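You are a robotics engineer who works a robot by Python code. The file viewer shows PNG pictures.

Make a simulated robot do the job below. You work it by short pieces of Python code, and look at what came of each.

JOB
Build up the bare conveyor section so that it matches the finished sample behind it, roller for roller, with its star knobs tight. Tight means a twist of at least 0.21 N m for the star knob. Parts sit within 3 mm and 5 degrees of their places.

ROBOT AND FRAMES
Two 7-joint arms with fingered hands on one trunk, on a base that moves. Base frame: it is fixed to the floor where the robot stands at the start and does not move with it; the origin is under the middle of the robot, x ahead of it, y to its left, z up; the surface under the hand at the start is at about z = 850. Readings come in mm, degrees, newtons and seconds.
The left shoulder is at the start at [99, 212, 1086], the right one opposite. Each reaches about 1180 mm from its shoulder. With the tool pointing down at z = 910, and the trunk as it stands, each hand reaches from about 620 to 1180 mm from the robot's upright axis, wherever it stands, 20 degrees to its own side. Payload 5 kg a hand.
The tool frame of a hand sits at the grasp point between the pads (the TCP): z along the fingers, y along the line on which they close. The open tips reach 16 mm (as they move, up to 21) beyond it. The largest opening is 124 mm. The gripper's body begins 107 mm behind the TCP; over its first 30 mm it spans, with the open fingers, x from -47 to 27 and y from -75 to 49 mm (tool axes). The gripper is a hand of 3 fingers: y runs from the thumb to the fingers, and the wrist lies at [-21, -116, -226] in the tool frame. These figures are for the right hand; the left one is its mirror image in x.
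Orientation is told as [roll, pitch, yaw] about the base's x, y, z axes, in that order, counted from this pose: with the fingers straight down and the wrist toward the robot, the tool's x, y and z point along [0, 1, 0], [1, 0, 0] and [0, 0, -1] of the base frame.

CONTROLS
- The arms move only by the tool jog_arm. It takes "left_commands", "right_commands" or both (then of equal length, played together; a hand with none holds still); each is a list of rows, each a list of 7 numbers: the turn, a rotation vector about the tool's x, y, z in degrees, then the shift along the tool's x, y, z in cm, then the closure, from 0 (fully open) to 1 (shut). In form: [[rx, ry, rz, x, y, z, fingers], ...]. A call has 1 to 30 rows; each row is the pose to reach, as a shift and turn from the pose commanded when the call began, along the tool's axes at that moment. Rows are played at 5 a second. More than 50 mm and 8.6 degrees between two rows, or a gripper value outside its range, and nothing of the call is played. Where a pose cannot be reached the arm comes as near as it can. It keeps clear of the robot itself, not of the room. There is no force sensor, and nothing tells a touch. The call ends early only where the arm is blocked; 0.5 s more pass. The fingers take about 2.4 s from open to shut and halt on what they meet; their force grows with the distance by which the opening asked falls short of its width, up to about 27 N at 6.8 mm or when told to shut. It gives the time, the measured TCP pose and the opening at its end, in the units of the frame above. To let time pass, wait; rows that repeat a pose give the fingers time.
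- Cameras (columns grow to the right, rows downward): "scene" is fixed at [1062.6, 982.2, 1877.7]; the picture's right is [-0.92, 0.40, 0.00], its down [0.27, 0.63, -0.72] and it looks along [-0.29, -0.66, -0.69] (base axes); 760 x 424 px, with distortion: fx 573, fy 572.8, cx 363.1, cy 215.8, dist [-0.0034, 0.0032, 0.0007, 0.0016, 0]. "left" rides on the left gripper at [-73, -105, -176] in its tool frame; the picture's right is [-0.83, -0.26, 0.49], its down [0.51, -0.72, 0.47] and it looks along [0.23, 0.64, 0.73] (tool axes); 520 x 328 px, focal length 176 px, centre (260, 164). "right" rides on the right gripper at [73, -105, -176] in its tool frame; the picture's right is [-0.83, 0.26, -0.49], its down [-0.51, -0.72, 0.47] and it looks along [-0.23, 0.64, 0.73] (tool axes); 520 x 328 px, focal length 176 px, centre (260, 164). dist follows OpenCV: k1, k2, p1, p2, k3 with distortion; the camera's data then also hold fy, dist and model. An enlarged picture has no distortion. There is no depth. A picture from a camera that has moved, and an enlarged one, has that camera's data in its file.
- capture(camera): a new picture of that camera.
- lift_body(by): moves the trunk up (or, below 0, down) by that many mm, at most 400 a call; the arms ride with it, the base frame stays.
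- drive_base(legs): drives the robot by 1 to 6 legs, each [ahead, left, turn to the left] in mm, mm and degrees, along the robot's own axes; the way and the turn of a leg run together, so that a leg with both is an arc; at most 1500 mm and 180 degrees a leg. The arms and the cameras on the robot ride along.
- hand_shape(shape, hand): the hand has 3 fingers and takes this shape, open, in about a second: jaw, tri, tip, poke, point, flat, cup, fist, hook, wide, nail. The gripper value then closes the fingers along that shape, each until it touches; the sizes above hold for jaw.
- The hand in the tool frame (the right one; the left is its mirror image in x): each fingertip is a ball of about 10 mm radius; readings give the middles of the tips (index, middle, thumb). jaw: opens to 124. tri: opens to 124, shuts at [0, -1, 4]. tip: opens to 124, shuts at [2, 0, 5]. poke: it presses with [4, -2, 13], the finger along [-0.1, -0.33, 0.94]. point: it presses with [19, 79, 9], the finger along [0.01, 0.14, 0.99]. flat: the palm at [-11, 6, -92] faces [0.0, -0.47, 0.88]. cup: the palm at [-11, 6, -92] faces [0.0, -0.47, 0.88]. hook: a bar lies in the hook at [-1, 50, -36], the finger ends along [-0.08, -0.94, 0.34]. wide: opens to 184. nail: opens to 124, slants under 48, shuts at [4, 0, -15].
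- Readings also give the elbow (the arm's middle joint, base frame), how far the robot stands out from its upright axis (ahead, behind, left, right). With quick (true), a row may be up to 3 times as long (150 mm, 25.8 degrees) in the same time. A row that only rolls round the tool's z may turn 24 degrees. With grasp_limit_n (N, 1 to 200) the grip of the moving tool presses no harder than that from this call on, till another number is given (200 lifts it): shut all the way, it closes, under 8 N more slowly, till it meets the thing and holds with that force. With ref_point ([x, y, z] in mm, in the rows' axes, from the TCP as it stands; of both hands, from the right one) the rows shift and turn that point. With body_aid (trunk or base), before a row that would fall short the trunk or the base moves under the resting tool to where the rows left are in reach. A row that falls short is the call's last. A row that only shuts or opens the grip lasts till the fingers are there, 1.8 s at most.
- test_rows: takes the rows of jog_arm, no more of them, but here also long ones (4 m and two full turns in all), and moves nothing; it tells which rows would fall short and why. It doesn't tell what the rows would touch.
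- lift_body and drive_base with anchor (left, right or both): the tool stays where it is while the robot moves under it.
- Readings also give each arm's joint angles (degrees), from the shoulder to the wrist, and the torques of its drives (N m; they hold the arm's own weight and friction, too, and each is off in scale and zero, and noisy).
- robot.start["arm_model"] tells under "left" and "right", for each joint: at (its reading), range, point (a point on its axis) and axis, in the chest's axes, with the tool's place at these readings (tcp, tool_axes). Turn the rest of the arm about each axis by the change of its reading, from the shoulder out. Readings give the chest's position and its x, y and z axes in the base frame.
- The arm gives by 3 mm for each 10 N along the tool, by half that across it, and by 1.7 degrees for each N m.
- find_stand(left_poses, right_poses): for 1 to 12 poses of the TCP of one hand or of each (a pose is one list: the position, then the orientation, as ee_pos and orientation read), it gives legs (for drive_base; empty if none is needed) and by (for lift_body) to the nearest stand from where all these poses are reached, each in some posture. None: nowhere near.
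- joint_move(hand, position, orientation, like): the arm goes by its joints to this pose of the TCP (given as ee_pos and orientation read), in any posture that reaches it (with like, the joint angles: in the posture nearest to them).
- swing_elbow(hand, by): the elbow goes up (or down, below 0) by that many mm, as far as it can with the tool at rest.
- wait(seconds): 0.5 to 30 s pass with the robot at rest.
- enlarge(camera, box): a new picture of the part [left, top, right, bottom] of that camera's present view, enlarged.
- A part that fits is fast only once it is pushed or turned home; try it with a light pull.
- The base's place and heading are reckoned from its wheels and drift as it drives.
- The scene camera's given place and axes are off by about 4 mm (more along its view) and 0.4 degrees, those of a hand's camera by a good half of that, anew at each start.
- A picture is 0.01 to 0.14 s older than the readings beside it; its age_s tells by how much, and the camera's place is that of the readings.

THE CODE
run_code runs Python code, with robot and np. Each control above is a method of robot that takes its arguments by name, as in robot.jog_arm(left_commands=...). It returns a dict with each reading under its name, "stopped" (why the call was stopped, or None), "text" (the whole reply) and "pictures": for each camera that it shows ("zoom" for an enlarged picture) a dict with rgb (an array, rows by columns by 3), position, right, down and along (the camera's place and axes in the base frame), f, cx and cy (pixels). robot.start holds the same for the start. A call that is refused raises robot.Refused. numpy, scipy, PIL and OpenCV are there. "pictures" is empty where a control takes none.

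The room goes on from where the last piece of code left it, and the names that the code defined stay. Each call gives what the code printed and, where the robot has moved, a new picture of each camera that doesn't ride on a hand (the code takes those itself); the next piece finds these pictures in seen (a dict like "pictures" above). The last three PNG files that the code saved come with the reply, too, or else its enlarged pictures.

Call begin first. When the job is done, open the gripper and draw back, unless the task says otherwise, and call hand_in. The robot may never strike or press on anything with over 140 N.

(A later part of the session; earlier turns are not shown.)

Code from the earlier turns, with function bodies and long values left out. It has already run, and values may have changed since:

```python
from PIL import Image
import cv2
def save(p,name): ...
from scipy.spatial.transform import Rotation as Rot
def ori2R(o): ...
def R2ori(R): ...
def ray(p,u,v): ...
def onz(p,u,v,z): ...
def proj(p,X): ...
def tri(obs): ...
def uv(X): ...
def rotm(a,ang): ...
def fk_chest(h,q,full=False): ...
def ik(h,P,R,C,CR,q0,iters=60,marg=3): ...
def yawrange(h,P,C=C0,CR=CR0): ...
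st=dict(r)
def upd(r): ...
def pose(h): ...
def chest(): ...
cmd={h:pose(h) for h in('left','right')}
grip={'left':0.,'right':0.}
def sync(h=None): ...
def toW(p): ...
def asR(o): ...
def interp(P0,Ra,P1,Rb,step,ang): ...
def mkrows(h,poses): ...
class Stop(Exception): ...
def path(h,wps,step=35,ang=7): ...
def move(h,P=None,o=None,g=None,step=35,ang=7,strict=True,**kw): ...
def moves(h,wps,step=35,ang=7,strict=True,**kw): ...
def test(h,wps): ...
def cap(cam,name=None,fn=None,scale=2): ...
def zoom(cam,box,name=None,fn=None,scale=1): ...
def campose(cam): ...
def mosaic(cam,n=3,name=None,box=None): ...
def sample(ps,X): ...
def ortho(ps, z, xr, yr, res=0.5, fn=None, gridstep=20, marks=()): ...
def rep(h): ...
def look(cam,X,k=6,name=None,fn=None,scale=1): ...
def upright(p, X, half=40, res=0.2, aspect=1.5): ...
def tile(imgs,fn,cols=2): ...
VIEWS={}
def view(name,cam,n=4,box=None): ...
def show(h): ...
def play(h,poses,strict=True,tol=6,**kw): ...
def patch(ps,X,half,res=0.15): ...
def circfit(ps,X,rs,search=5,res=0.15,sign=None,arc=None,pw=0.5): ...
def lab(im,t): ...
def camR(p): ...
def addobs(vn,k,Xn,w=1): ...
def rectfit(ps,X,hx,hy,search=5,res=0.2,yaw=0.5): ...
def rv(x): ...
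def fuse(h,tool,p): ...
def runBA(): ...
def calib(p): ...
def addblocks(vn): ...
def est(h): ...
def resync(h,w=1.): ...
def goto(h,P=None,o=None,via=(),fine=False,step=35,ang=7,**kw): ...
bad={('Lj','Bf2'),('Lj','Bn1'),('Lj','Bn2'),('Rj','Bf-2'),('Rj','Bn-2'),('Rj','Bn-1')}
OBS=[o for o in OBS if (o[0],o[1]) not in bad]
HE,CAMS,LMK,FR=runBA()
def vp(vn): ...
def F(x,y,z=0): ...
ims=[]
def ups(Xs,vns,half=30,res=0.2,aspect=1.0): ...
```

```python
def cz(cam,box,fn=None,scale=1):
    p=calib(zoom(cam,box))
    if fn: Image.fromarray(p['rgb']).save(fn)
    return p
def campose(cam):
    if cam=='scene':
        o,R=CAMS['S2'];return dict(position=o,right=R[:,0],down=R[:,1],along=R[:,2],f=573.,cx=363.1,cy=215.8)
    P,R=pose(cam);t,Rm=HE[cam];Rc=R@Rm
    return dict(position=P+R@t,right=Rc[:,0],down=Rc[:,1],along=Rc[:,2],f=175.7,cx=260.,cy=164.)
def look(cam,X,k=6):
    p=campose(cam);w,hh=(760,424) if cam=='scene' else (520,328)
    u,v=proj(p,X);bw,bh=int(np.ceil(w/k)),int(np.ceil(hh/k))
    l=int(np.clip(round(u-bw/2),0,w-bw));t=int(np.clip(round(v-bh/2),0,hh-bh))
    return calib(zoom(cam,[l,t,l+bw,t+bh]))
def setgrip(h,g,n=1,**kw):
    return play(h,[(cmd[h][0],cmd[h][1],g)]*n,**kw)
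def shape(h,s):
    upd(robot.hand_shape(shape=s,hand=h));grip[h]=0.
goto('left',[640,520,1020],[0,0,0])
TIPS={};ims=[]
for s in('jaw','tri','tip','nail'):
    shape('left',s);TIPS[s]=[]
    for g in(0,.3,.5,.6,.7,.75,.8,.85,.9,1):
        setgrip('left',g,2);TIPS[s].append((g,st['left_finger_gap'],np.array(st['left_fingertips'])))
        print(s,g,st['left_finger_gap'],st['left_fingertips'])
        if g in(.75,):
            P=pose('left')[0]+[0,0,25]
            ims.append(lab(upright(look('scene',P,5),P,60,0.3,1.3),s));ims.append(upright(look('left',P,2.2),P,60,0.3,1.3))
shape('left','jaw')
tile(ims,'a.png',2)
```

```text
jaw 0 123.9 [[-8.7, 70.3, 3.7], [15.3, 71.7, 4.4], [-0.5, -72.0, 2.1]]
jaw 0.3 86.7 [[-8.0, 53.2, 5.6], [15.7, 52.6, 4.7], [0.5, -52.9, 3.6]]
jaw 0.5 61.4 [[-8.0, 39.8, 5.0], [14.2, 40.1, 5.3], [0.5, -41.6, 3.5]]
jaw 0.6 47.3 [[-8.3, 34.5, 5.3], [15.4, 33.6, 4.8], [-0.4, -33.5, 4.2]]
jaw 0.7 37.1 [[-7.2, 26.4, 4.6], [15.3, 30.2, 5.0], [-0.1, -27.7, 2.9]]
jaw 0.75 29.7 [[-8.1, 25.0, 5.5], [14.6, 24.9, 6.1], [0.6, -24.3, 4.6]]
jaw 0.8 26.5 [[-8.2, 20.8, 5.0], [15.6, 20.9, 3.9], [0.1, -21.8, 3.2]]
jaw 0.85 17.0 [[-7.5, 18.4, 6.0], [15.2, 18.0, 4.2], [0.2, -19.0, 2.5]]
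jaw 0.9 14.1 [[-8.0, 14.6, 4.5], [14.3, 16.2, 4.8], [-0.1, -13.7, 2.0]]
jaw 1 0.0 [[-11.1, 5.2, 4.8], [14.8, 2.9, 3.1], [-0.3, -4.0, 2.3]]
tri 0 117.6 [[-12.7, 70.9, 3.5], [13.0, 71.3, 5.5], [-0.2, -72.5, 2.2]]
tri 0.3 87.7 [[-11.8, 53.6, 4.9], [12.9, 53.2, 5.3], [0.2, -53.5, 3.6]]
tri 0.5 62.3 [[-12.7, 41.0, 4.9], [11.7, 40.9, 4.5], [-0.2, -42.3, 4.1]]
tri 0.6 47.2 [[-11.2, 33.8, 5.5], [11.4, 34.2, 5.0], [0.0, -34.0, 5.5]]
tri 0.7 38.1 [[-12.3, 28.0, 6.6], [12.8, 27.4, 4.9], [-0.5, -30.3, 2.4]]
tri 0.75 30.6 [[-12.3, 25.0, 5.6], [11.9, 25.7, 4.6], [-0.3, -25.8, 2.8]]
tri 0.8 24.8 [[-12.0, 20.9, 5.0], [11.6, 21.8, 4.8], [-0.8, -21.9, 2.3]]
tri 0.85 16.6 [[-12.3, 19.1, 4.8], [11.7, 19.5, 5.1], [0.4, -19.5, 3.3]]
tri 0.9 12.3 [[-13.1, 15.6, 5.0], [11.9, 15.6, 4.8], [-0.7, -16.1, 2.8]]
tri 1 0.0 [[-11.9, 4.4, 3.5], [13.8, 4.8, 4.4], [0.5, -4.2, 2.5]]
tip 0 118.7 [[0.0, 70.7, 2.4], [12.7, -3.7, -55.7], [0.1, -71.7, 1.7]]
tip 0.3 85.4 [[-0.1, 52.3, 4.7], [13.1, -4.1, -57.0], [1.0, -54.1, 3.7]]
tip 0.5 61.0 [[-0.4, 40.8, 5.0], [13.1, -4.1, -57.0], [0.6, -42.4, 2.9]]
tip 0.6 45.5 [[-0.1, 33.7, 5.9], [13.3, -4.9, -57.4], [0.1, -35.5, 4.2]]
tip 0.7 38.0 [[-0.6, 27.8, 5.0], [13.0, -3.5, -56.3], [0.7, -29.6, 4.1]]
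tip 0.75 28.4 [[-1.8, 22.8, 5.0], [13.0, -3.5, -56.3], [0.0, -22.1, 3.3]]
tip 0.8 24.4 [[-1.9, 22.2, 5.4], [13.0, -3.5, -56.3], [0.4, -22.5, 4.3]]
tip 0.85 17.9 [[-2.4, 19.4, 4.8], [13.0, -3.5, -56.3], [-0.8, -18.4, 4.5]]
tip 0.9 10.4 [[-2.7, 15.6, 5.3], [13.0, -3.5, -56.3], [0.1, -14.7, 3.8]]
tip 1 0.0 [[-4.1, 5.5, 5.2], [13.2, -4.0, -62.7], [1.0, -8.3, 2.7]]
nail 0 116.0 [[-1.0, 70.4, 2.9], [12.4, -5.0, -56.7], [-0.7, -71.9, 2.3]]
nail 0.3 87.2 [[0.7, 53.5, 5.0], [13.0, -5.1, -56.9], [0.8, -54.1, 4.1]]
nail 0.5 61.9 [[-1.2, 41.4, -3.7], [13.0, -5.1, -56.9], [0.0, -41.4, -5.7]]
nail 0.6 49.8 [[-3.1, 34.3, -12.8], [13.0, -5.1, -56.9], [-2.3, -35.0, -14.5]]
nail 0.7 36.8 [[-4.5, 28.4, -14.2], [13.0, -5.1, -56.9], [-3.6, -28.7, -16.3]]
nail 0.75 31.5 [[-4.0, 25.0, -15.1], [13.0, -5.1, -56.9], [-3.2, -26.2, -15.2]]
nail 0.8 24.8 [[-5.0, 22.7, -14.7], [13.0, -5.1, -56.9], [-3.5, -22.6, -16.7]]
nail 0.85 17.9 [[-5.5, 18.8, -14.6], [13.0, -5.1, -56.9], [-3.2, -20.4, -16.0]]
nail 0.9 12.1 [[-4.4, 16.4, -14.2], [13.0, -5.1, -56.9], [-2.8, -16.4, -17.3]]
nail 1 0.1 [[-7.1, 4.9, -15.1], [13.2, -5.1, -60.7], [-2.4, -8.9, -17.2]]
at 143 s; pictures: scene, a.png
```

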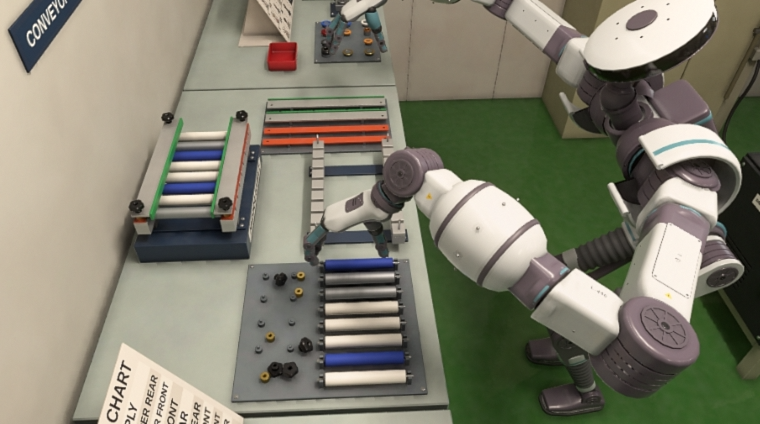

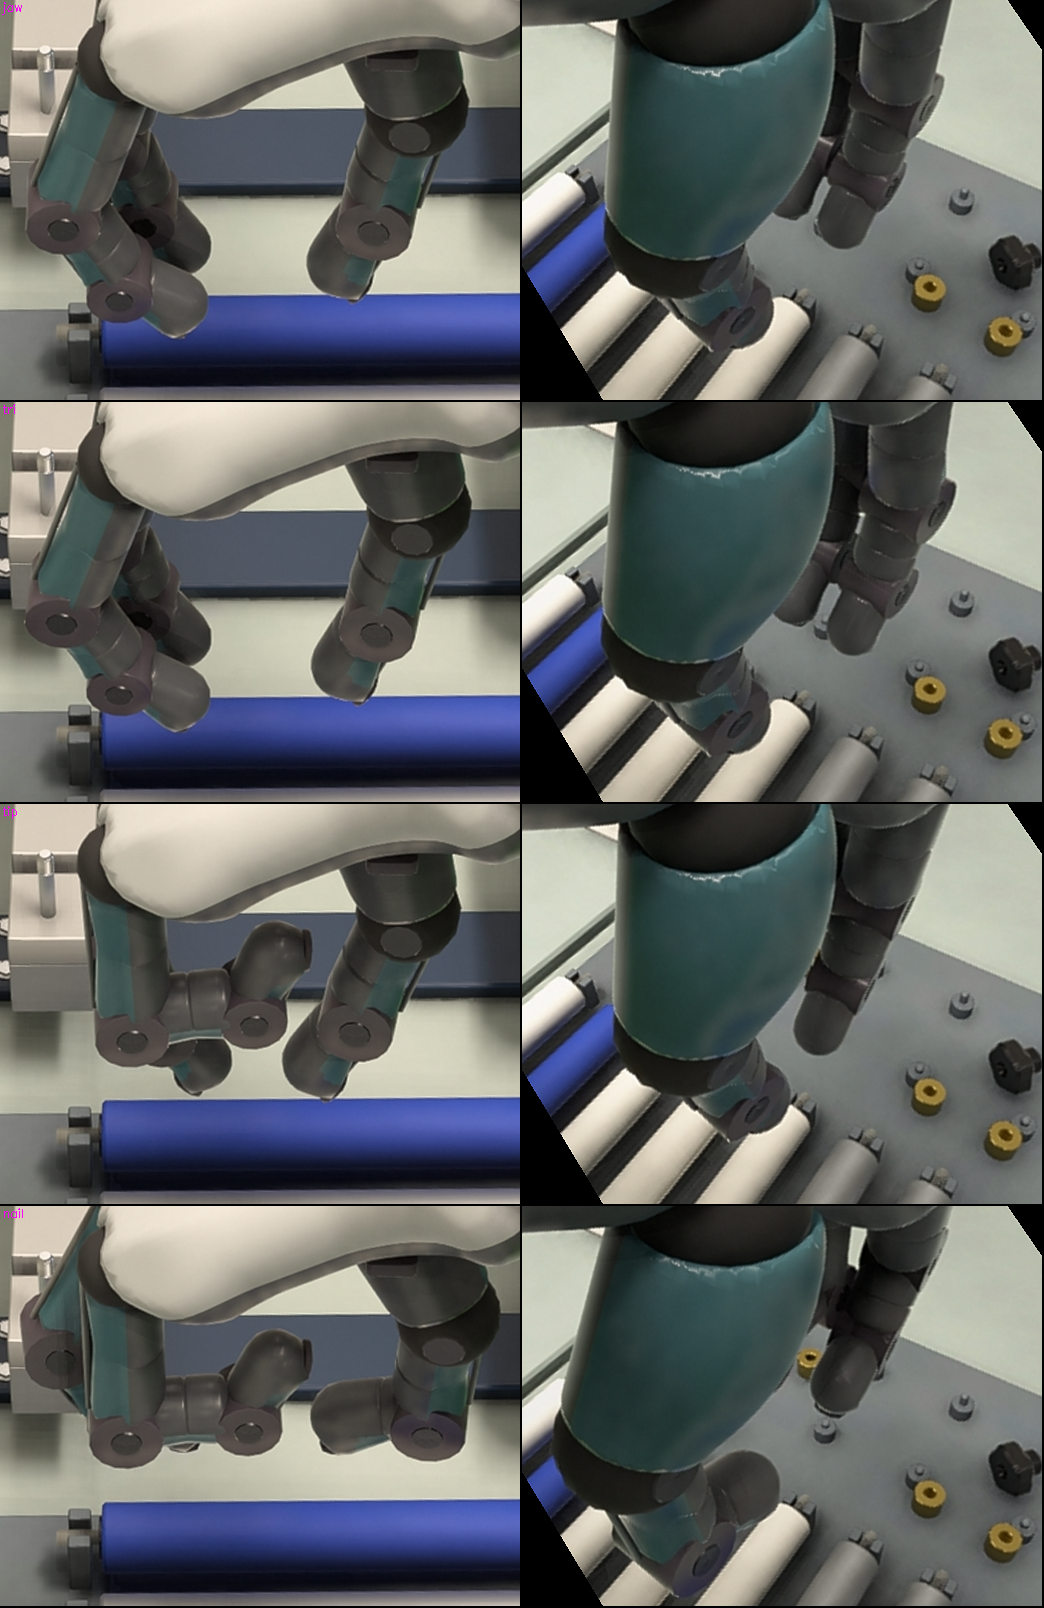

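```python
YAW=FR[3]
def Tpos(i): return np.array([617.5-(i-1)*42*np.sin(np.radians(YAW)),427.3+(i-1)*42.,876.])
def Fpos(i): return F(0,(i-4.5)*42,-9)
def rollerpose(C,s,tilt=20,dz=0):
    R=ori2R([0,tilt,s*90+YAW]);return C+[0,0,dz]-R@[0,0,7.5],R
shape('left','tri')
for s,wp in((1,[Tpos(8),Fpos(5),Fpos(8)]),(-1,[Tpos(1),Tpos(4),Fpos(4),Fpos(1)])):
    test('left',[rollerpose(wp[0],s,20,100)]+[rollerpose(c,s) for c in wp])
ims=[]
for vn in('Rd','Le','Lg','Rj'):
    for X in(F(81,21,-6),F(81,63,-6)):
        ims.append(lab(upright(vp(vn),X,14,0.1,1.2),vn))
tile(ims,'a.png',4)
def xface(ps,x,yr,zr,res=0.1):
    ys=np.arange(yr[1],yr[0],-res);zs=np.arange(zr[1],zr[0],-res)
    Z,Y=np.meshgrid(zs,ys,indexing='ij');G=np.stack([np.full_like(Y,x),Y,Z],-1)@rv([0,0,YAW]).T+FR[:3]
    return sample(ps,G)
tile([xface(vp(vn),81,(0,90),(-25,5)) for vn in('Rd','Rj','Lg')],'b.png',1)
```

```text
every row is in reach
left fingertips at the last pose, as now bent (base frame): [[732.0, 155.0, 888.0], [710.0, 163.0, 887.0], [674.0, 33.0, 939.0]]
every row is in reach
left fingertips at the last pose, as now bent (base frame): [[559.0, -240.0, 888.0], [582.0, -248.0, 887.0], [618.0, -118.0, 939.0]]
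at 145 s; pictures: scene, a.png, b.png
```

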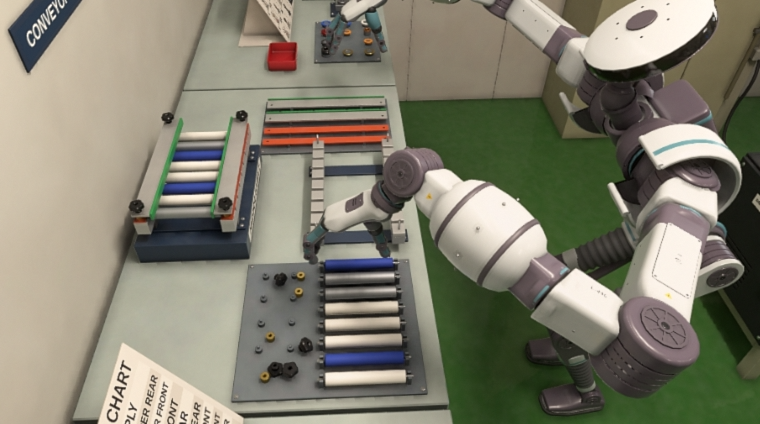

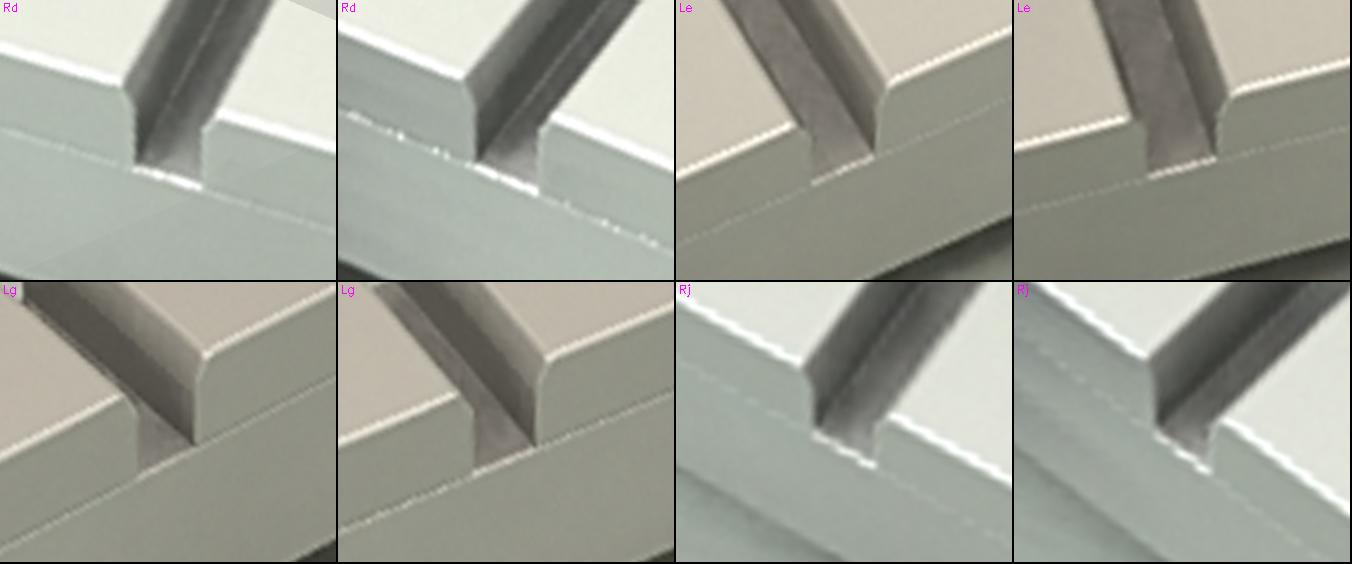

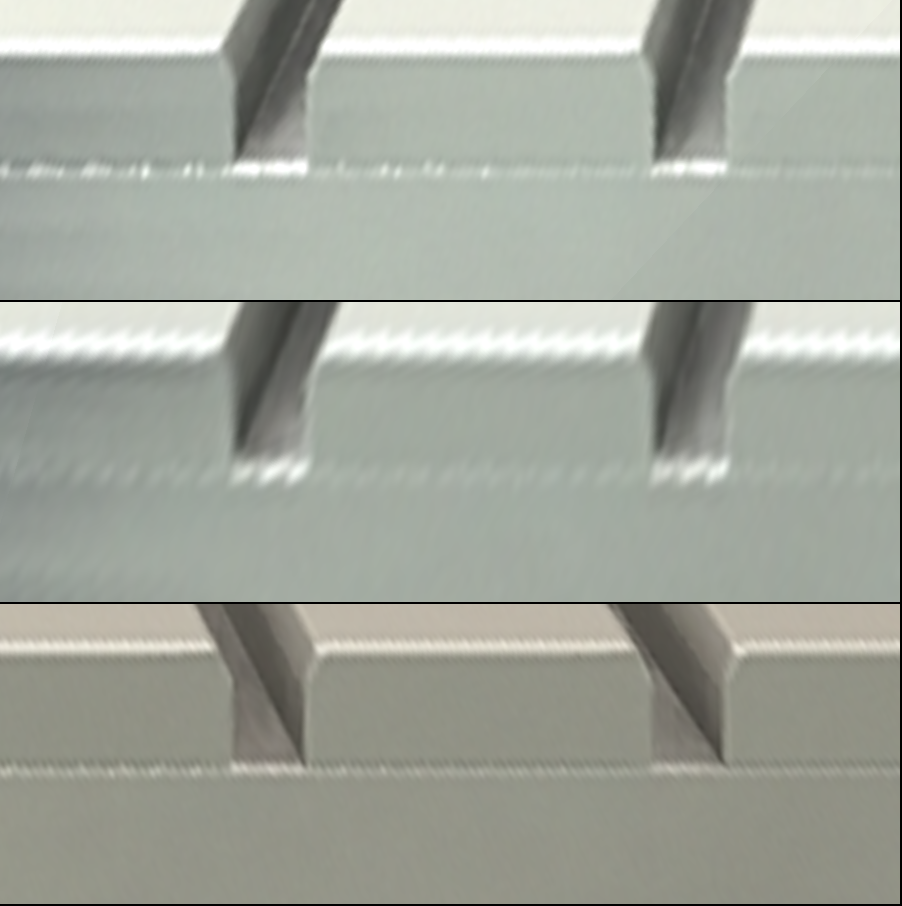

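```python
P,R=rollerpose(Tpos(8),1,20,0)
goto('left',P+[0,0,90],R,via=[([620,640,1020],[0,10,45],0.75)]);show('left')
goto('left',P+[0,0,22],R,fine=True);show('left')
def two(X,cams=('scene','left'),half=50,res=0.2,fn='a.png',k=None,aspect=1.3):
    ims=[]
    for c in cams:
        d=np.linalg.norm(campose(c)['position']-X);f=campose(c)['f'];hh=424 if c=='scene' else 328
        kk=k or float(np.clip(hh/(2*half*1.6*f/d),1,6))
        ims.append(lab(upright(look(c,X,kk),X,half,res,aspect),c))
    tile(ims,fn,2)
two(Tpos(8)+[0,0,15],half=70,res=0.3,aspect=1.6)
```

```text
left P [612.01 724.23 973.1 ] ori [ 0.1 20.1 90.6] gap 30.7 q [134.3, 65.3, -87.7, 92.9, 78.8, -107.9, 114.7] elbow [ 188.51  863.94 1143.3 ] t 150.9
left P [614.46 722.6  904.8 ] ori [ 0.4 20.3 90.8] gap 30.7 q [128.4, 65.8, -88.6, 93.7, 76.8, -102.4, 116.2] elbow [ 188.62  867.84 1123.9 ] t 153.1
at 153 s; pictures: scene, a.png
```

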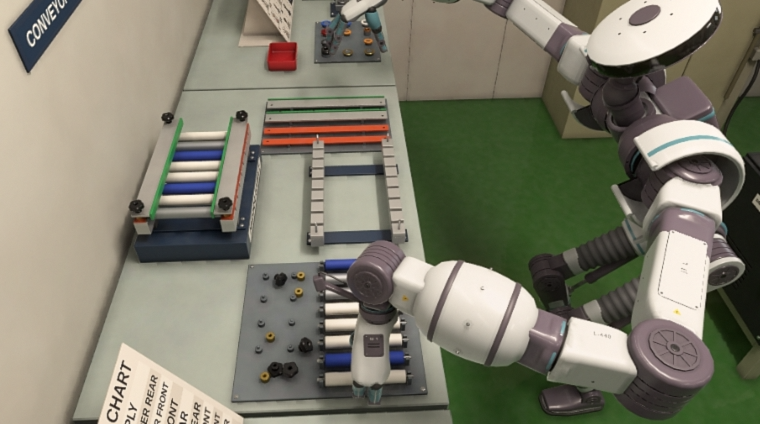

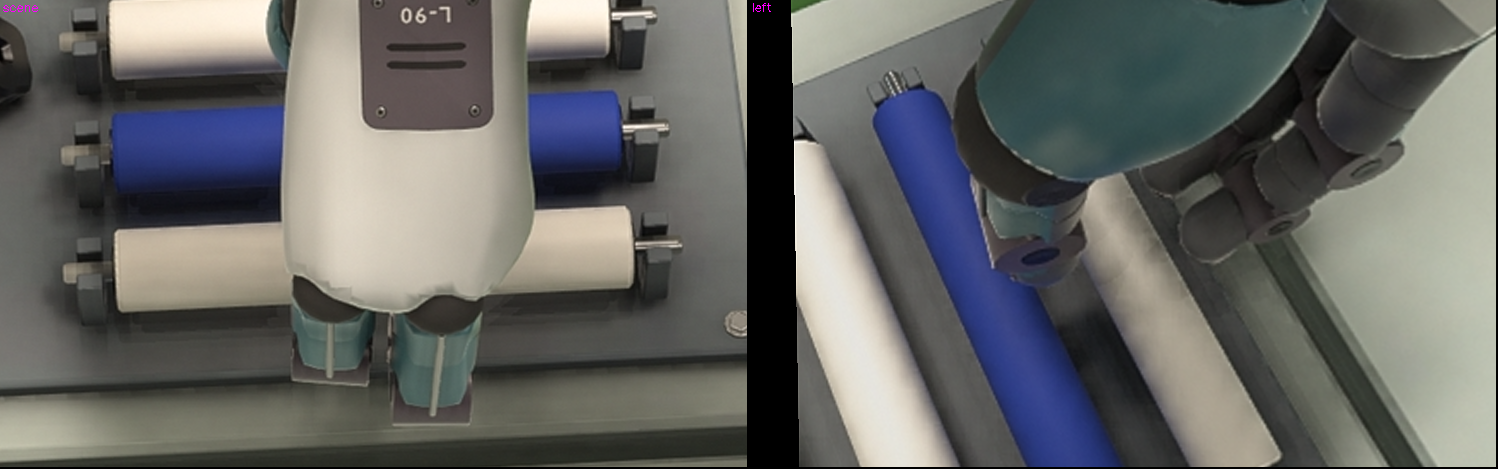

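```python
move('left',P+[0,0.7,0],R,step=6);show('left');print(st['left_fingertips'])
setgrip('left',1,1,grasp_limit_n=15);setgrip('left',1,3);show('left');print(st['left_fingertips'])
move('left',P+[0,0,25],R,step=6);show('left');print(st['left_fingertips'])
two(Tpos(8)+[0,0,25],half=70,res=0.3,aspect=1.6)
```

```text
left P [614.6  725.01 884.8 ] ori [ 0.4 20.3 90.8] gap 30.7 q [126.7, 65.9, -88.8, 93.6, 76.1, -100.7, 116.5] elbow [ 188.74  863.92 1113.  ] t 154.4
[[-11.7, 24.7, 5.1], [13.4, 24.8, 5.1], [-0.2, -26.0, 4.4]]
left P [617.33 724.88 885.  ] ori [ 0.4 20.3 90.7] gap 19.5 q [126.7, 65.9, -88.8, 93.7, 76.0, -100.7, 116.5] elbow [ 188.74  863.92 1113.  ] t 156.4
[[-12.1, 18.9, 4.5], [13.1, 19.0, 5.4], [0.6, -18.8, 2.5]]
left P [615.51 726.   908.5 ] ori [ 0.4 20.3 90.8] gap 19.6 q [127.9, 65.7, -87.5, 93.5, 76.5, -103.0, 116.0] elbow [ 190.96  865.09 1120.1 ] t 157.8
[[-12.1, 18.9, 4.5], [13.1, 19.0, 5.4], [0.6, -18.8, 2.5]]
at 158 s; pictures: scene, a.png
```

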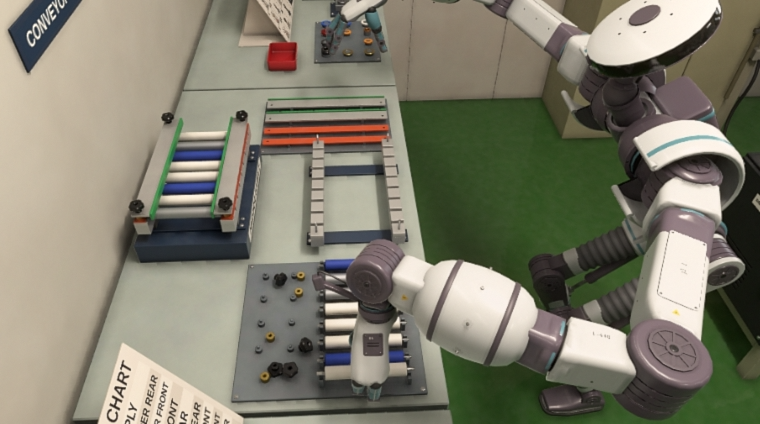

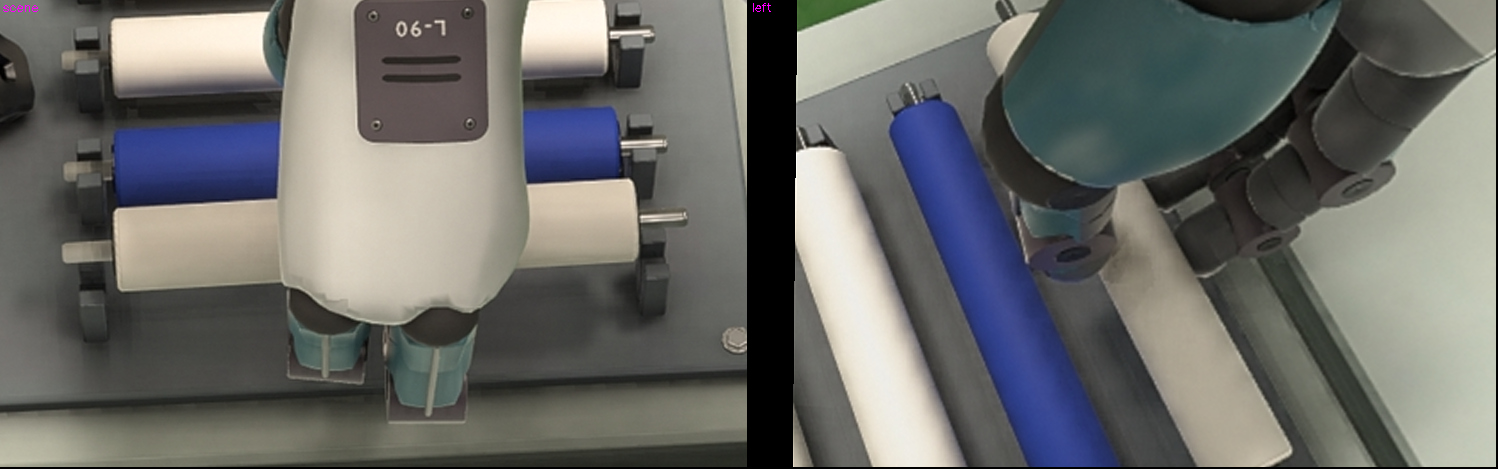

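```python
def cylobs(p,C,D,r=12.5,ss=None,w=7,res=0.2,bmax=4):
    ss=np.r_[np.arange(-74,-30,1.),np.arange(30,75,1.)] if ss is None else ss
    o=p['position'] if isinstance(p,dict) else p[0]['position']
    v=C-o;v=v-(v@D)*D;dist=np.linalg.norm(v);n=np.cross(D,v);n/=np.linalg.norm(n)
    ra=r/np.sqrt(1-(r/dist)**2)
    S_=np.arange(-105,105,res);T=np.arange(-r-w-8,r+w+8,res)
    G=C+S_[None,:,None]*D+T[:,None,None]*n;im=sample(p,G)
    f=cv2.GaussianBlur(im.astype(np.float32),(0,0),sigmaX=3,sigmaY=1.2)
    g=(np.linalg.norm(np.gradient(f,axis=0),axis=2)**.5).astype(np.float32)
    A=np.arange(-w,w,0.1);B=np.radians(np.arange(-bmax,bmax,0.1));sc=np.zeros((len(B),len(A)))
    js=np.repeat(((ss-S_[0])/res)[None,:],len(A),0).astype(np.float32)
    for bi,b in enumerate(B):
        for sg in(-1,1):
            ii=((A[:,None]+b*ss[None,:]+sg*ra-T[0])/res).astype(np.float32)
            sc[bi]+=cv2.remap(g,js,ii,cv2.INTER_LINEAR).mean(1)
    bi,ai=np.unravel_index(sc.argmax(),sc.shape);a,b=A[ai],B[bi]
    d=im.copy()
    for s in ss[::3]:
        for sg in(-1,1): cv2.circle(d,(int((s-S_[0])/res),int(round((a+b*s+sg*ra-T[0])/res))),1,(255,0,0),-1)
    # ends of the body
    sel=np.abs(T-a)<9;sel&=np.abs(T-a)>4.5
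    e=np.linalg.norm(np.gradient(cv2.GaussianBlur(im.astype(np.float32),(0,0),1.2),axis=1),axis=2)[sel].mean(0)
    ends=[]
    for sg in(-1,1):
        m=np.abs(S_-sg*78.7)<5;ends.append(S_[m][e[m].argmax()]);cv2.line(d,(int((ends[-1]-S_[0])/res),0),(int((ends[-1]-S_[0])/res),40),(0,255,0),1)
    return n,a,b,ends,d
def cylfit(ps,C,D,fn='a.png',sss=None,w=7):
    for it in range(2):
        O=[cylobs(p,C,D,ss=None if sss is None else sss[i],w=w if it==0 else 3,bmax=4 if it==0 else 1.5) for i,p in enumerate(ps)]
        N=np.array([o[0] for o in O]+[D]);
        C=C+np.linalg.lstsq(N,[o[1] for o in O]+[0],rcond=None)[0]
        D=D+np.linalg.lstsq(N,[o[2] for o in O]+[0],rcond=None)[0];D/=np.linalg.norm(D)
    if fn:tile([o[4] for o in O],fn,1)
    return C,D,[o[3] for o in O]
D0=rv([0,0,YAW])[:,0]
def held_roller(h,fn='a.png',guess=(0,0,8.5),Dt=None):
    Pt,Rt=est(h);C=Pt+Rt@np.array(guess,float);sg=np.sign(Rt[:,0]@D0);D=Rt[:,0]*sg if Dt is None else Rt@Dt
    ps=[look('scene',C,5),look(h,C+Rt@[-20,0,0],1.7)]
    sh=np.arange(5,74,1.)*(-sg)
    C,D,ends=cylfit(ps,C,D,fn,[None,sh])
    Pt,Rt=ps[1]['toolf']
    print('roller C',C,'ends',np.array(ends[0]),'yaw',np.degrees(np.arctan2(D[1],D[0])).round(2),'tilt',np.degrees(np.arcsin(D[2])).round(2),'in tool',Rt.T@(C-Pt),np.degrees(Rt.T@D)[1:])
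    return C,D,ends[0],Pt,Rt
o=held_roller('left')
```

```text
roller C [614.61 721.9  901.19] ends [-80.  77.] yaw 1.42 tilt 0.1 in tool [ 0.   -0.29  8.4 ] [ 0.53 -0.67]
at 158 s; pictures: a.png
```

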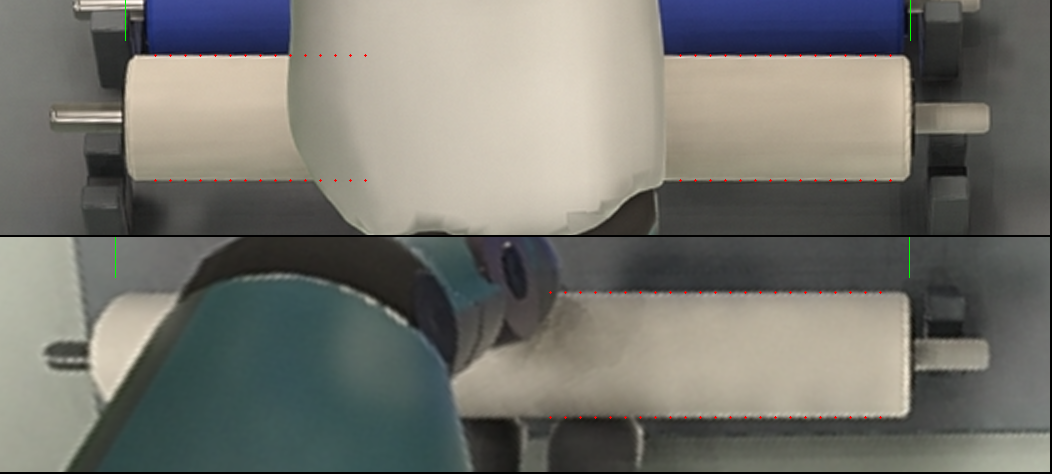

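```python
def rot_between(a,b):
    v=np.cross(a,b);s=np.linalg.norm(v)
    return np.eye(3) if s<1e-9 else Rot.from_rotvec(v/s*np.arctan2(s,a@b)).as_matrix()
def xform(pose_,C,Ct,Q):
    P,R=pose_;return Ct+Q@(P-C),Q@R
def inhand(o):
    C,D,ends,Pt,Rt=o;C=C+D*(np.mean(ends)+0.3);return Rt.T@(C-Pt),Rt.T@D
def roller_target(ih,Ct,s,tilt=20):
    c,d=ih;R=ori2R([0,tilt,s*90+YAW]);D=R@d;D*=np.sign(D@D0);R=rot_between(D,D0)@R
    return Ct-R@c,R
ih=inhand(o);print(ih)
P,R=roller_target(ih,Fpos(5),1)
P0=cmd['left'][0]
goto('left',P+[0,0,30],R,via=[([P0[0],P0[1],1000],None),([P[0],P[1],1000],R)],fine=True,step=30);show('left')
o=held_roller('left',guess=ih[0]);print(Fpos(5))
```

```text
(array([ 1.2 , -0.3 ,  8.42]), array([-1.  ,  0.01, -0.01]))
left P [622.04 214.79 947.3 ] ori [ 0.6 20.1 90. ] gap 17.5 q [130.8, 20.9, -86.4, 90.6, 89.7, -111.6, 158.3] elbow [ 416.95  583.05 1152.4 ] t 164.0
roller C [620.68 210.88 937.15] ends [-79.2  77.4] yaw 0.1 tilt -0.28 in tool [ 1.2   0.23 10.73] [ 0.23 -0.4 ]
[619.88 210.9  910.99]
at 164 s; pictures: scene, a.png
```

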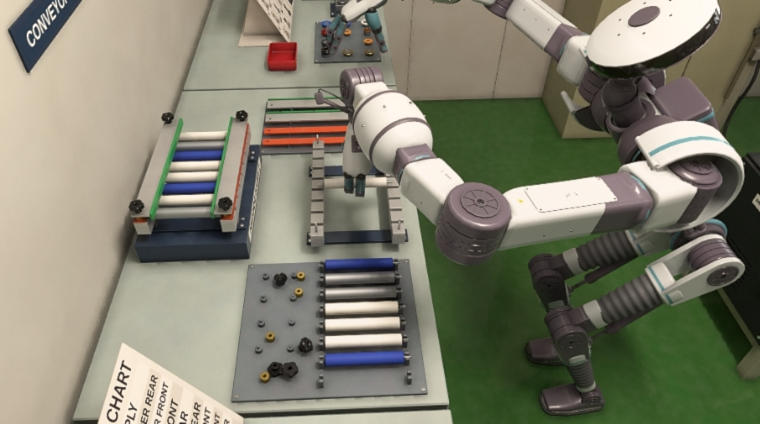

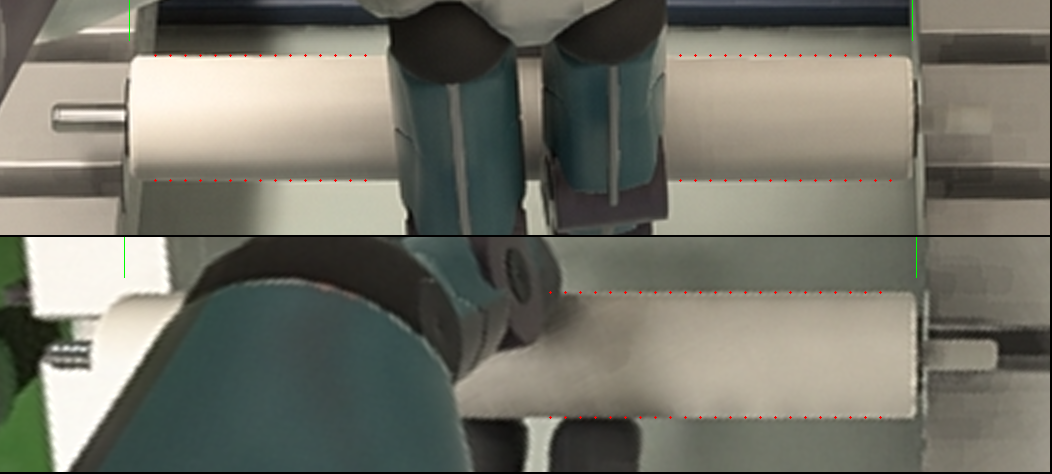

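```python
def lower_roller(h,o,Ct,dz=0.5):
    C,D,ends,Pt,Rt=o;C=C+D*(np.mean(ends)+0.3)
    P,R=xform(cmd[h],C,Ct+[0,0,dz],rot_between(D,D0))
    ps=path(h,[(P+[0,0,20],R)],10)
    ps+=[(P+[0,0,z],R,grip[h]) for z in(15,11,7,3,0)]
    play(h,ps);show(h);return P,R
P,R=lower_roller('left',o,Fpos(5))
o=held_roller('left',guess=(0,0,11))
```

```text
left P [621.29 213.96 919.6 ] ori [ 0.2 20.1 90.3] gap 17.4 q [131.4, 21.2, -90.9, 91.4, 90.2, -107.3, 159.4] elbow [ 416.68  583.48 1158.5 ] t 165.7
roller C [620.83 209.48 910.94] ends [-78.8  79. ] yaw 0.81 tilt 0.31 in tool [-0.   -0.24 10.18] [ 0.34 -0.62]
at 166 s; pictures: scene, a.png
```

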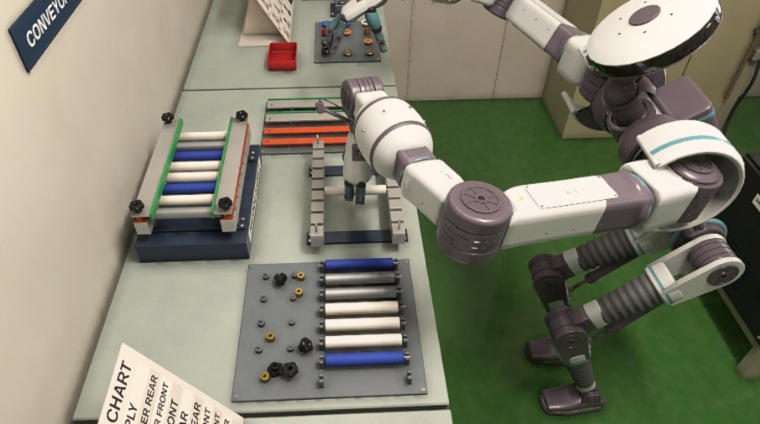

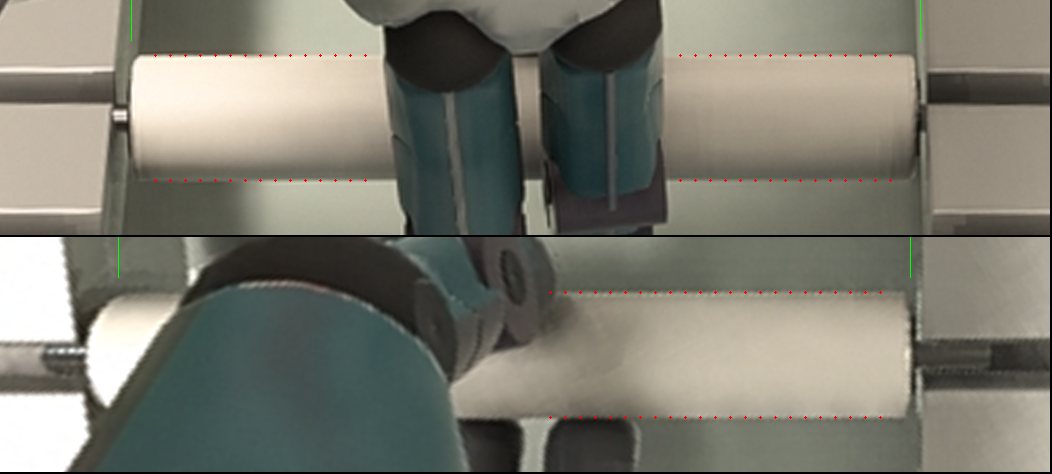

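```python
def release_roller(h):
    setgrip(h,0.76,2);P,R=cmd[h]
    moves(h,[(P+[0,0,20],R)],step=8);move(h,[P[0],P[1],1000],R)
def pick_roller(i,s,h='left',via=(),depth=5.0,force=12):
    R=ori2R([0,20,s*90+YAW]);P=Tpos(i)-R@[0,0,depth]+[0,s*1.0,0]
    goto(h,P+[0,0,22],R,via=list(via)+[([P[0],P[1],1000],R,0.76)],fine=True)
    move(h,P+[0,0,4],R,step=8);resync(h,0.6);move(h,P,R);print('at',est(h)[0]-P)
    setgrip(h,1,1,grasp_limit_n=force);setgrip(h,1,1);print(st[h+'_finger_gap'],st[h+'_fingertips'])
    move(h,P+[0,0,25],R,step=7);print(st[h+'_finger_gap'])
    return held_roller(h,'a.png',guess=(0,0,6))
release_roller('left')
o=pick_roller(7,1)
```

```text
at [0.58 0.46 1.05]
21.9 [[-12.1, 19.3, 5.7], [11.9, 19.1, 4.2], [-0.1, -20.6, 3.0]]
21.8
roller C [614.85 679.6  903.07] ends [-78.4  78.2] yaw 1.02 tilt 0.01 in tool [ 0.   -1.19  3.58] [ 0.11 -0.02]
at 181 s; pictures: scene, a.png
```

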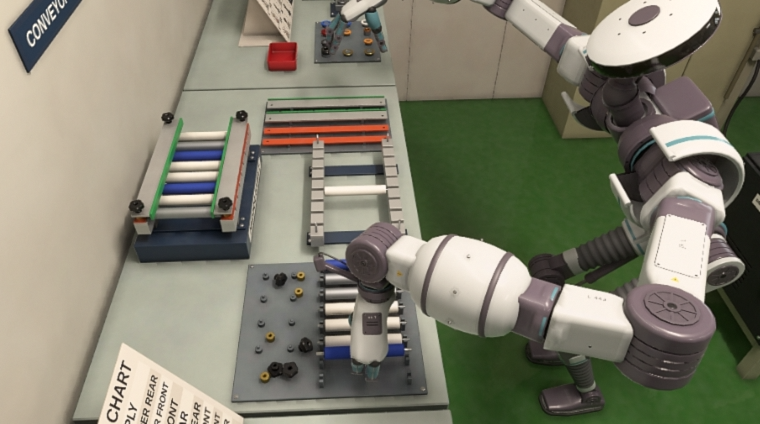

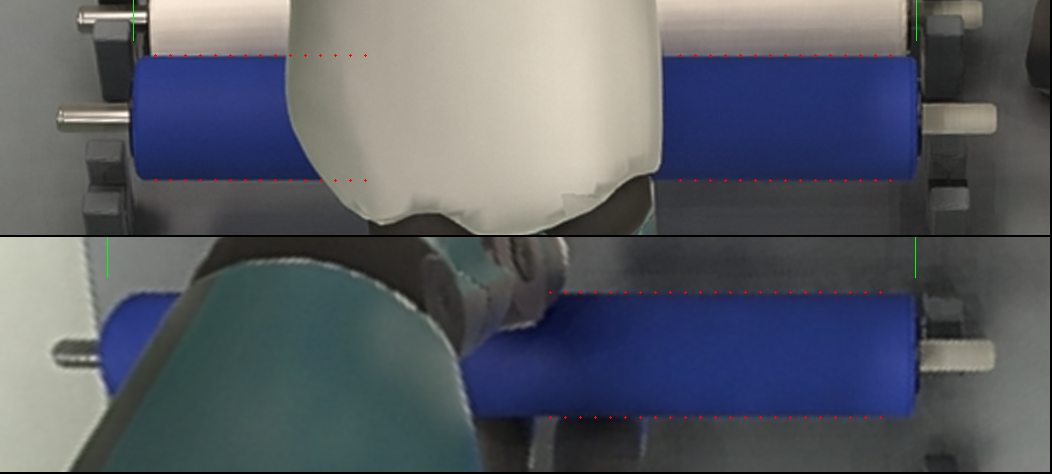

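```python
def carry_roller(o,j,s,h='left',via=(),tilt=26):
    ih=inhand(o);P,R=roller_target(ih,Fpos(j),s,tilt);P0=cmd[h][0]
    goto(h,P+[0,0,30],R,via=[([P0[0],P0[1],1000],None)]+list(via)+[([P[0],P[1],1000],R)],fine=True,step=30);show(h)
    o=held_roller(h,'b.png',guess=ih[0]);print('target',Fpos(j));return o
def seat_roller(o,j,h='left'):
    c=inhand(o)[0];lower_roller(h,o,Fpos(j))
    o=held_roller(h,'c.png',guess=c)
    if abs(o[0][2]-911)<2.5: release_roller(h)
    else: raise Stop('not seated')
o=carry_roller(o,6,1)
if np.linalg.norm(o[0]-Fpos(6)-[0,0,30])<5: seat_roller(o,6)
```

```text
left P [619.81 256.88 943.8 ] ori [ 0.1 26.1 90.5] gap 21.8 q [143.2, 27.6, -103.5, 95.6, 101.1, -93.7, 155.6] elbow [ 381.88  638.14 1235.  ] t 186.9
roller C [619.24 253.06 940.28] ends [-79.4  79. ] yaw 0.7 tilt -0.28 in tool [-0.2  -0.36  4.98] [0.4  0.08]
target [619.39 252.9  910.99]
left P [619.65 256.18 917.3 ] ori [-0.5 26.1 90.1] gap 21.8 q [141.3, 27.8, -104.2, 96.5, 98.9, -92.0, 156.5] elbow [ 386.64  637.72 1226.6 ] t 188.6
roller C [619.59 253.11 913.08] ends [-82.6  79.4] yaw 0.57 tilt 0.15 in tool [-0.3  -0.17  5.31] [0.35 0.2 ]
at 192 s; pictures: scene, b.png, c.png
```

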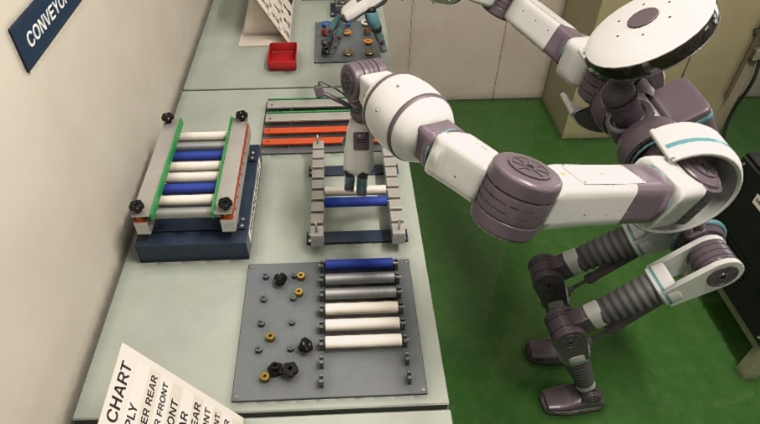

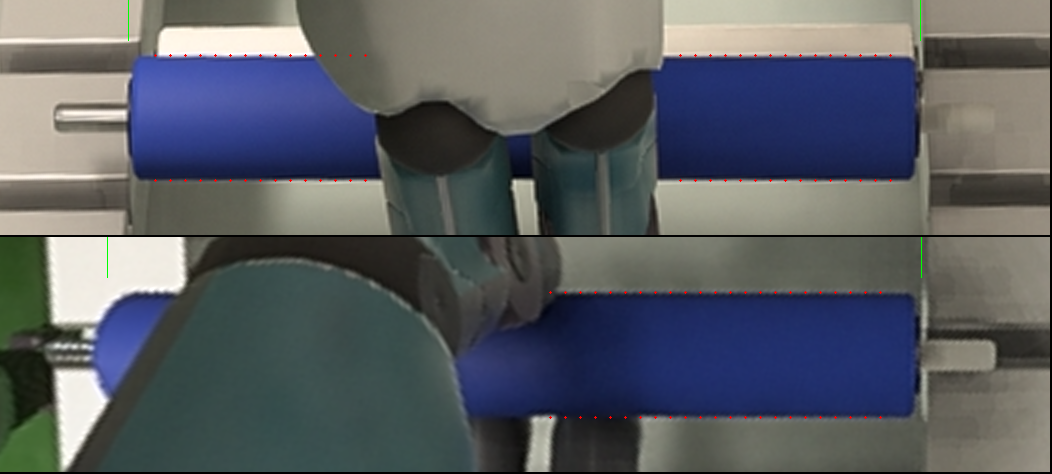

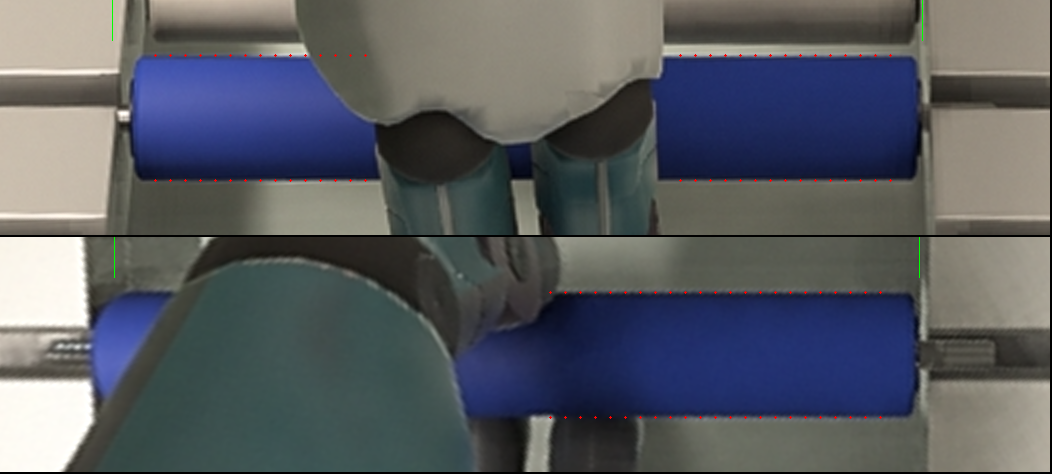

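```python
_held=held_roller
def held_roller(h,fn='a.png',guess=(0,0,8.5),Dt=None):
    C,D,ends,Pt,Rt=_held(h,fn,guess,Dt)
    if not 155.5<ends[1]-ends[0]<159.2: print('ends doubtful');ends=[-78.8,78.2]
    return C,D,ends,Pt,Rt
def do_roller(i,si,j,sj,viapick=(),viaplace=()):
    o=pick_roller(i,si,via=viapick)
    if not(19<st['left_finger_gap']<25) or abs(o[0][2]-902)>5: raise Stop('bad pick')
    o=carry_roller(o,j,sj,via=viaplace)
    if np.linalg.norm(o[0]-Fpos(j)-[0,0,30])>5: raise Stop('off')
    seat_roller(o,j)
do_roller(6,1,7,1)
```

```text
at [0.27 0.76 0.44]
21.1 [[-12.1, 19.0, 3.6], [13.6, 21.0, 4.1], [0.0, -21.4, 3.2]]
21.0
roller C [614.83 637.82 898.54] ends [-79.8  77.4] yaw 1.3 tilt 0.98 in tool [ 0.   -0.15  5.36] [-0.11 -1.18]
left P [619.27 299.31 944.2 ] ori [ 1.2 25.8 90.8] gap 21.0 q [144.5, 31.5, -104.4, 96.8, 101.5, -94.7, 152.4] elbow [ 368.59  668.28 1234.2 ] t 206.9
roller C [617.66 296.28 941.47] ends [-76.4  80.4] yaw 0.7 tilt -0.5 in tool [ 0.9  -0.29  4.93] [ 0.17 -0.7 ]
target [618.9  294.9  910.99]
left P [617.82 297.79 914.4 ] ori [ 0.6 25.8 90.6] gap 21.0 q [142.4, 31.8, -105.0, 98.1, 99.1, -92.8, 153.7] elbow [ 371.2  666.5 1216.2] t 208.6
roller C [618.63 294.96 911.7 ] ends [-79.6  77.2] yaw 0.67 tilt -0.15 in tool [-1.4  -0.5   4.34] [ 0.18 -0.48]
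at 213 s; pictures: scene, a.png, b.png, c.png
```

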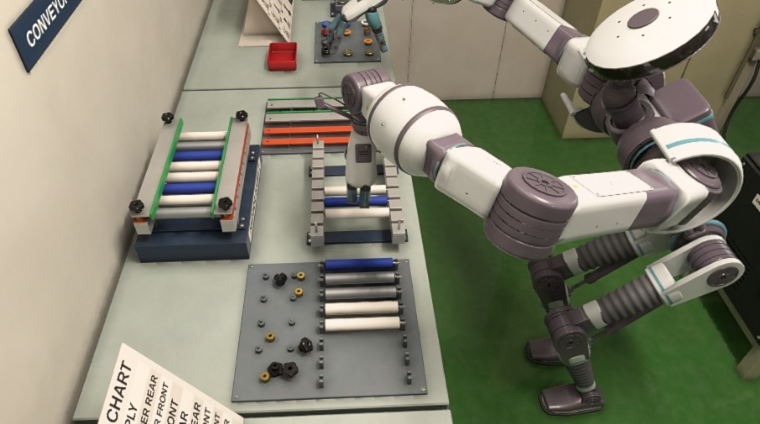

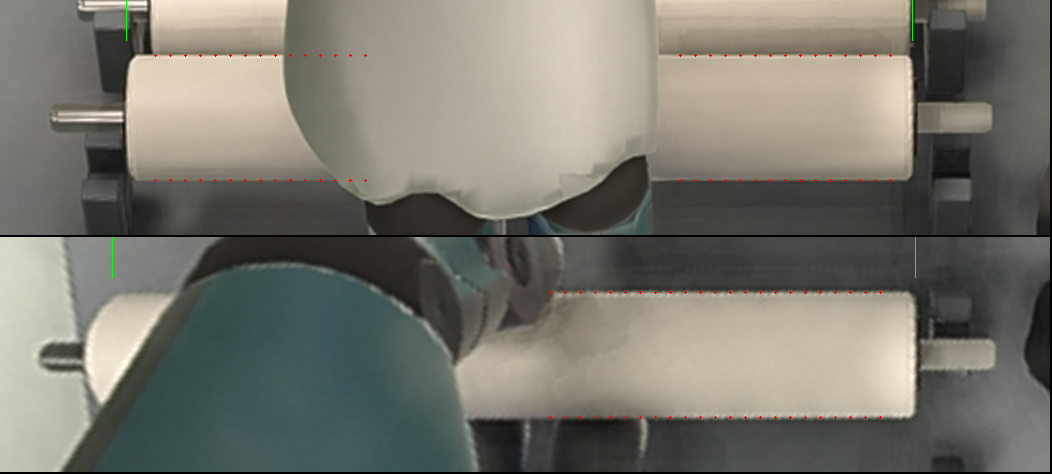

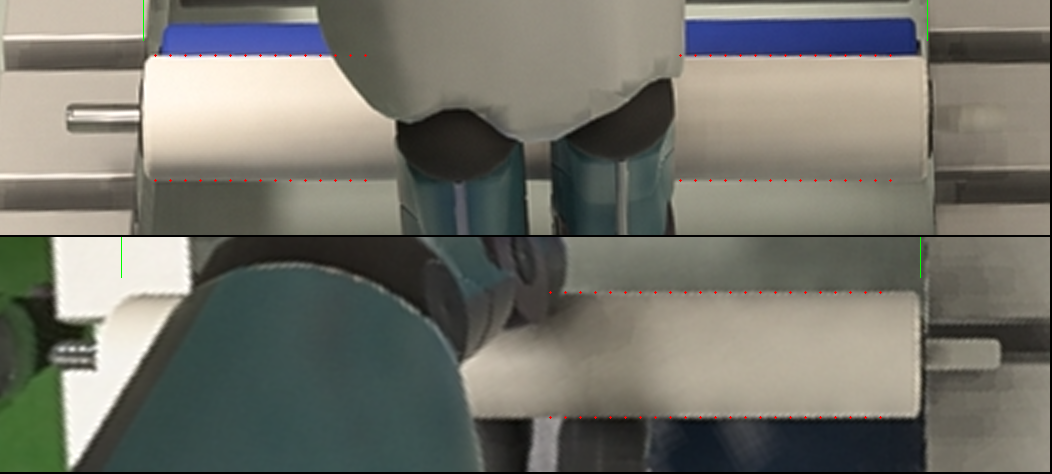

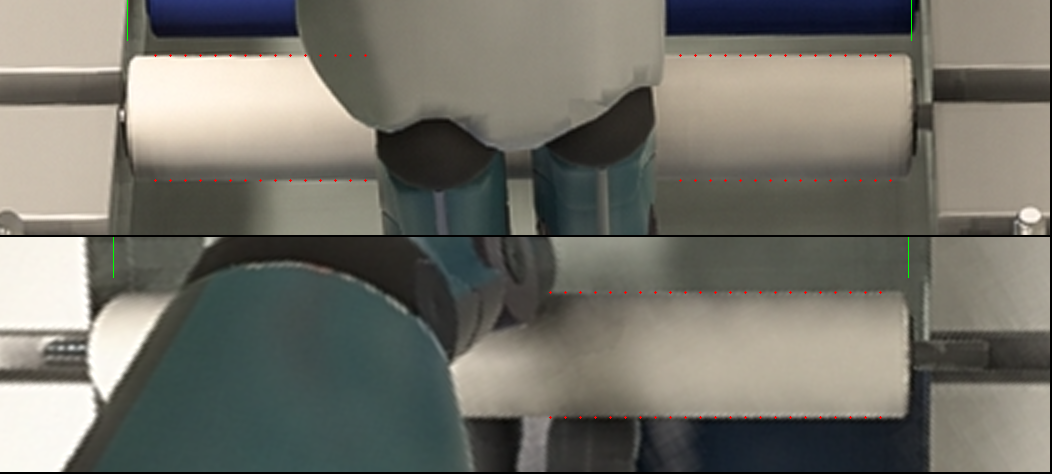

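```python
o=pick_roller(5,1)
if not(19<st['left_finger_gap']<25): raise Stop('bad pick')
o=carry_roller(o,4,-1,via=[([640,420,1020],[0,20,0])])
```

```text
at [ 1.17 -0.64  0.71]
21.6 [[-12.6, 19.1, 5.1], [11.9, 18.5, 3.2], [0.0, -20.2, 2.8]]
21.1
roller C [614.06 593.8  899.26] ends [-78.6  78.8] yaw 0.05 tilt -0.54 in tool [0.   0.29 6.09] [-0.12  0.78]
left P [621.4  166.23 945.4 ] ori [ -0.5  26.1 -89.3] gap 19.9 q [135.9, 17.4, -92.9, 82.3, 104.7, -81.9, -24.7] elbow [ 423.8   552.36 1181.9 ] t 230.4
roller C [619.95 168.34 941.4 ] ends [-76.6  80.4] yaw 0.99 tilt -0.55 in tool [-0.4  -0.48  4.99] [-0.06  0.09]
target [620.37 168.91 910.99]
at 230 s; pictures: scene, a.png, b.png
```

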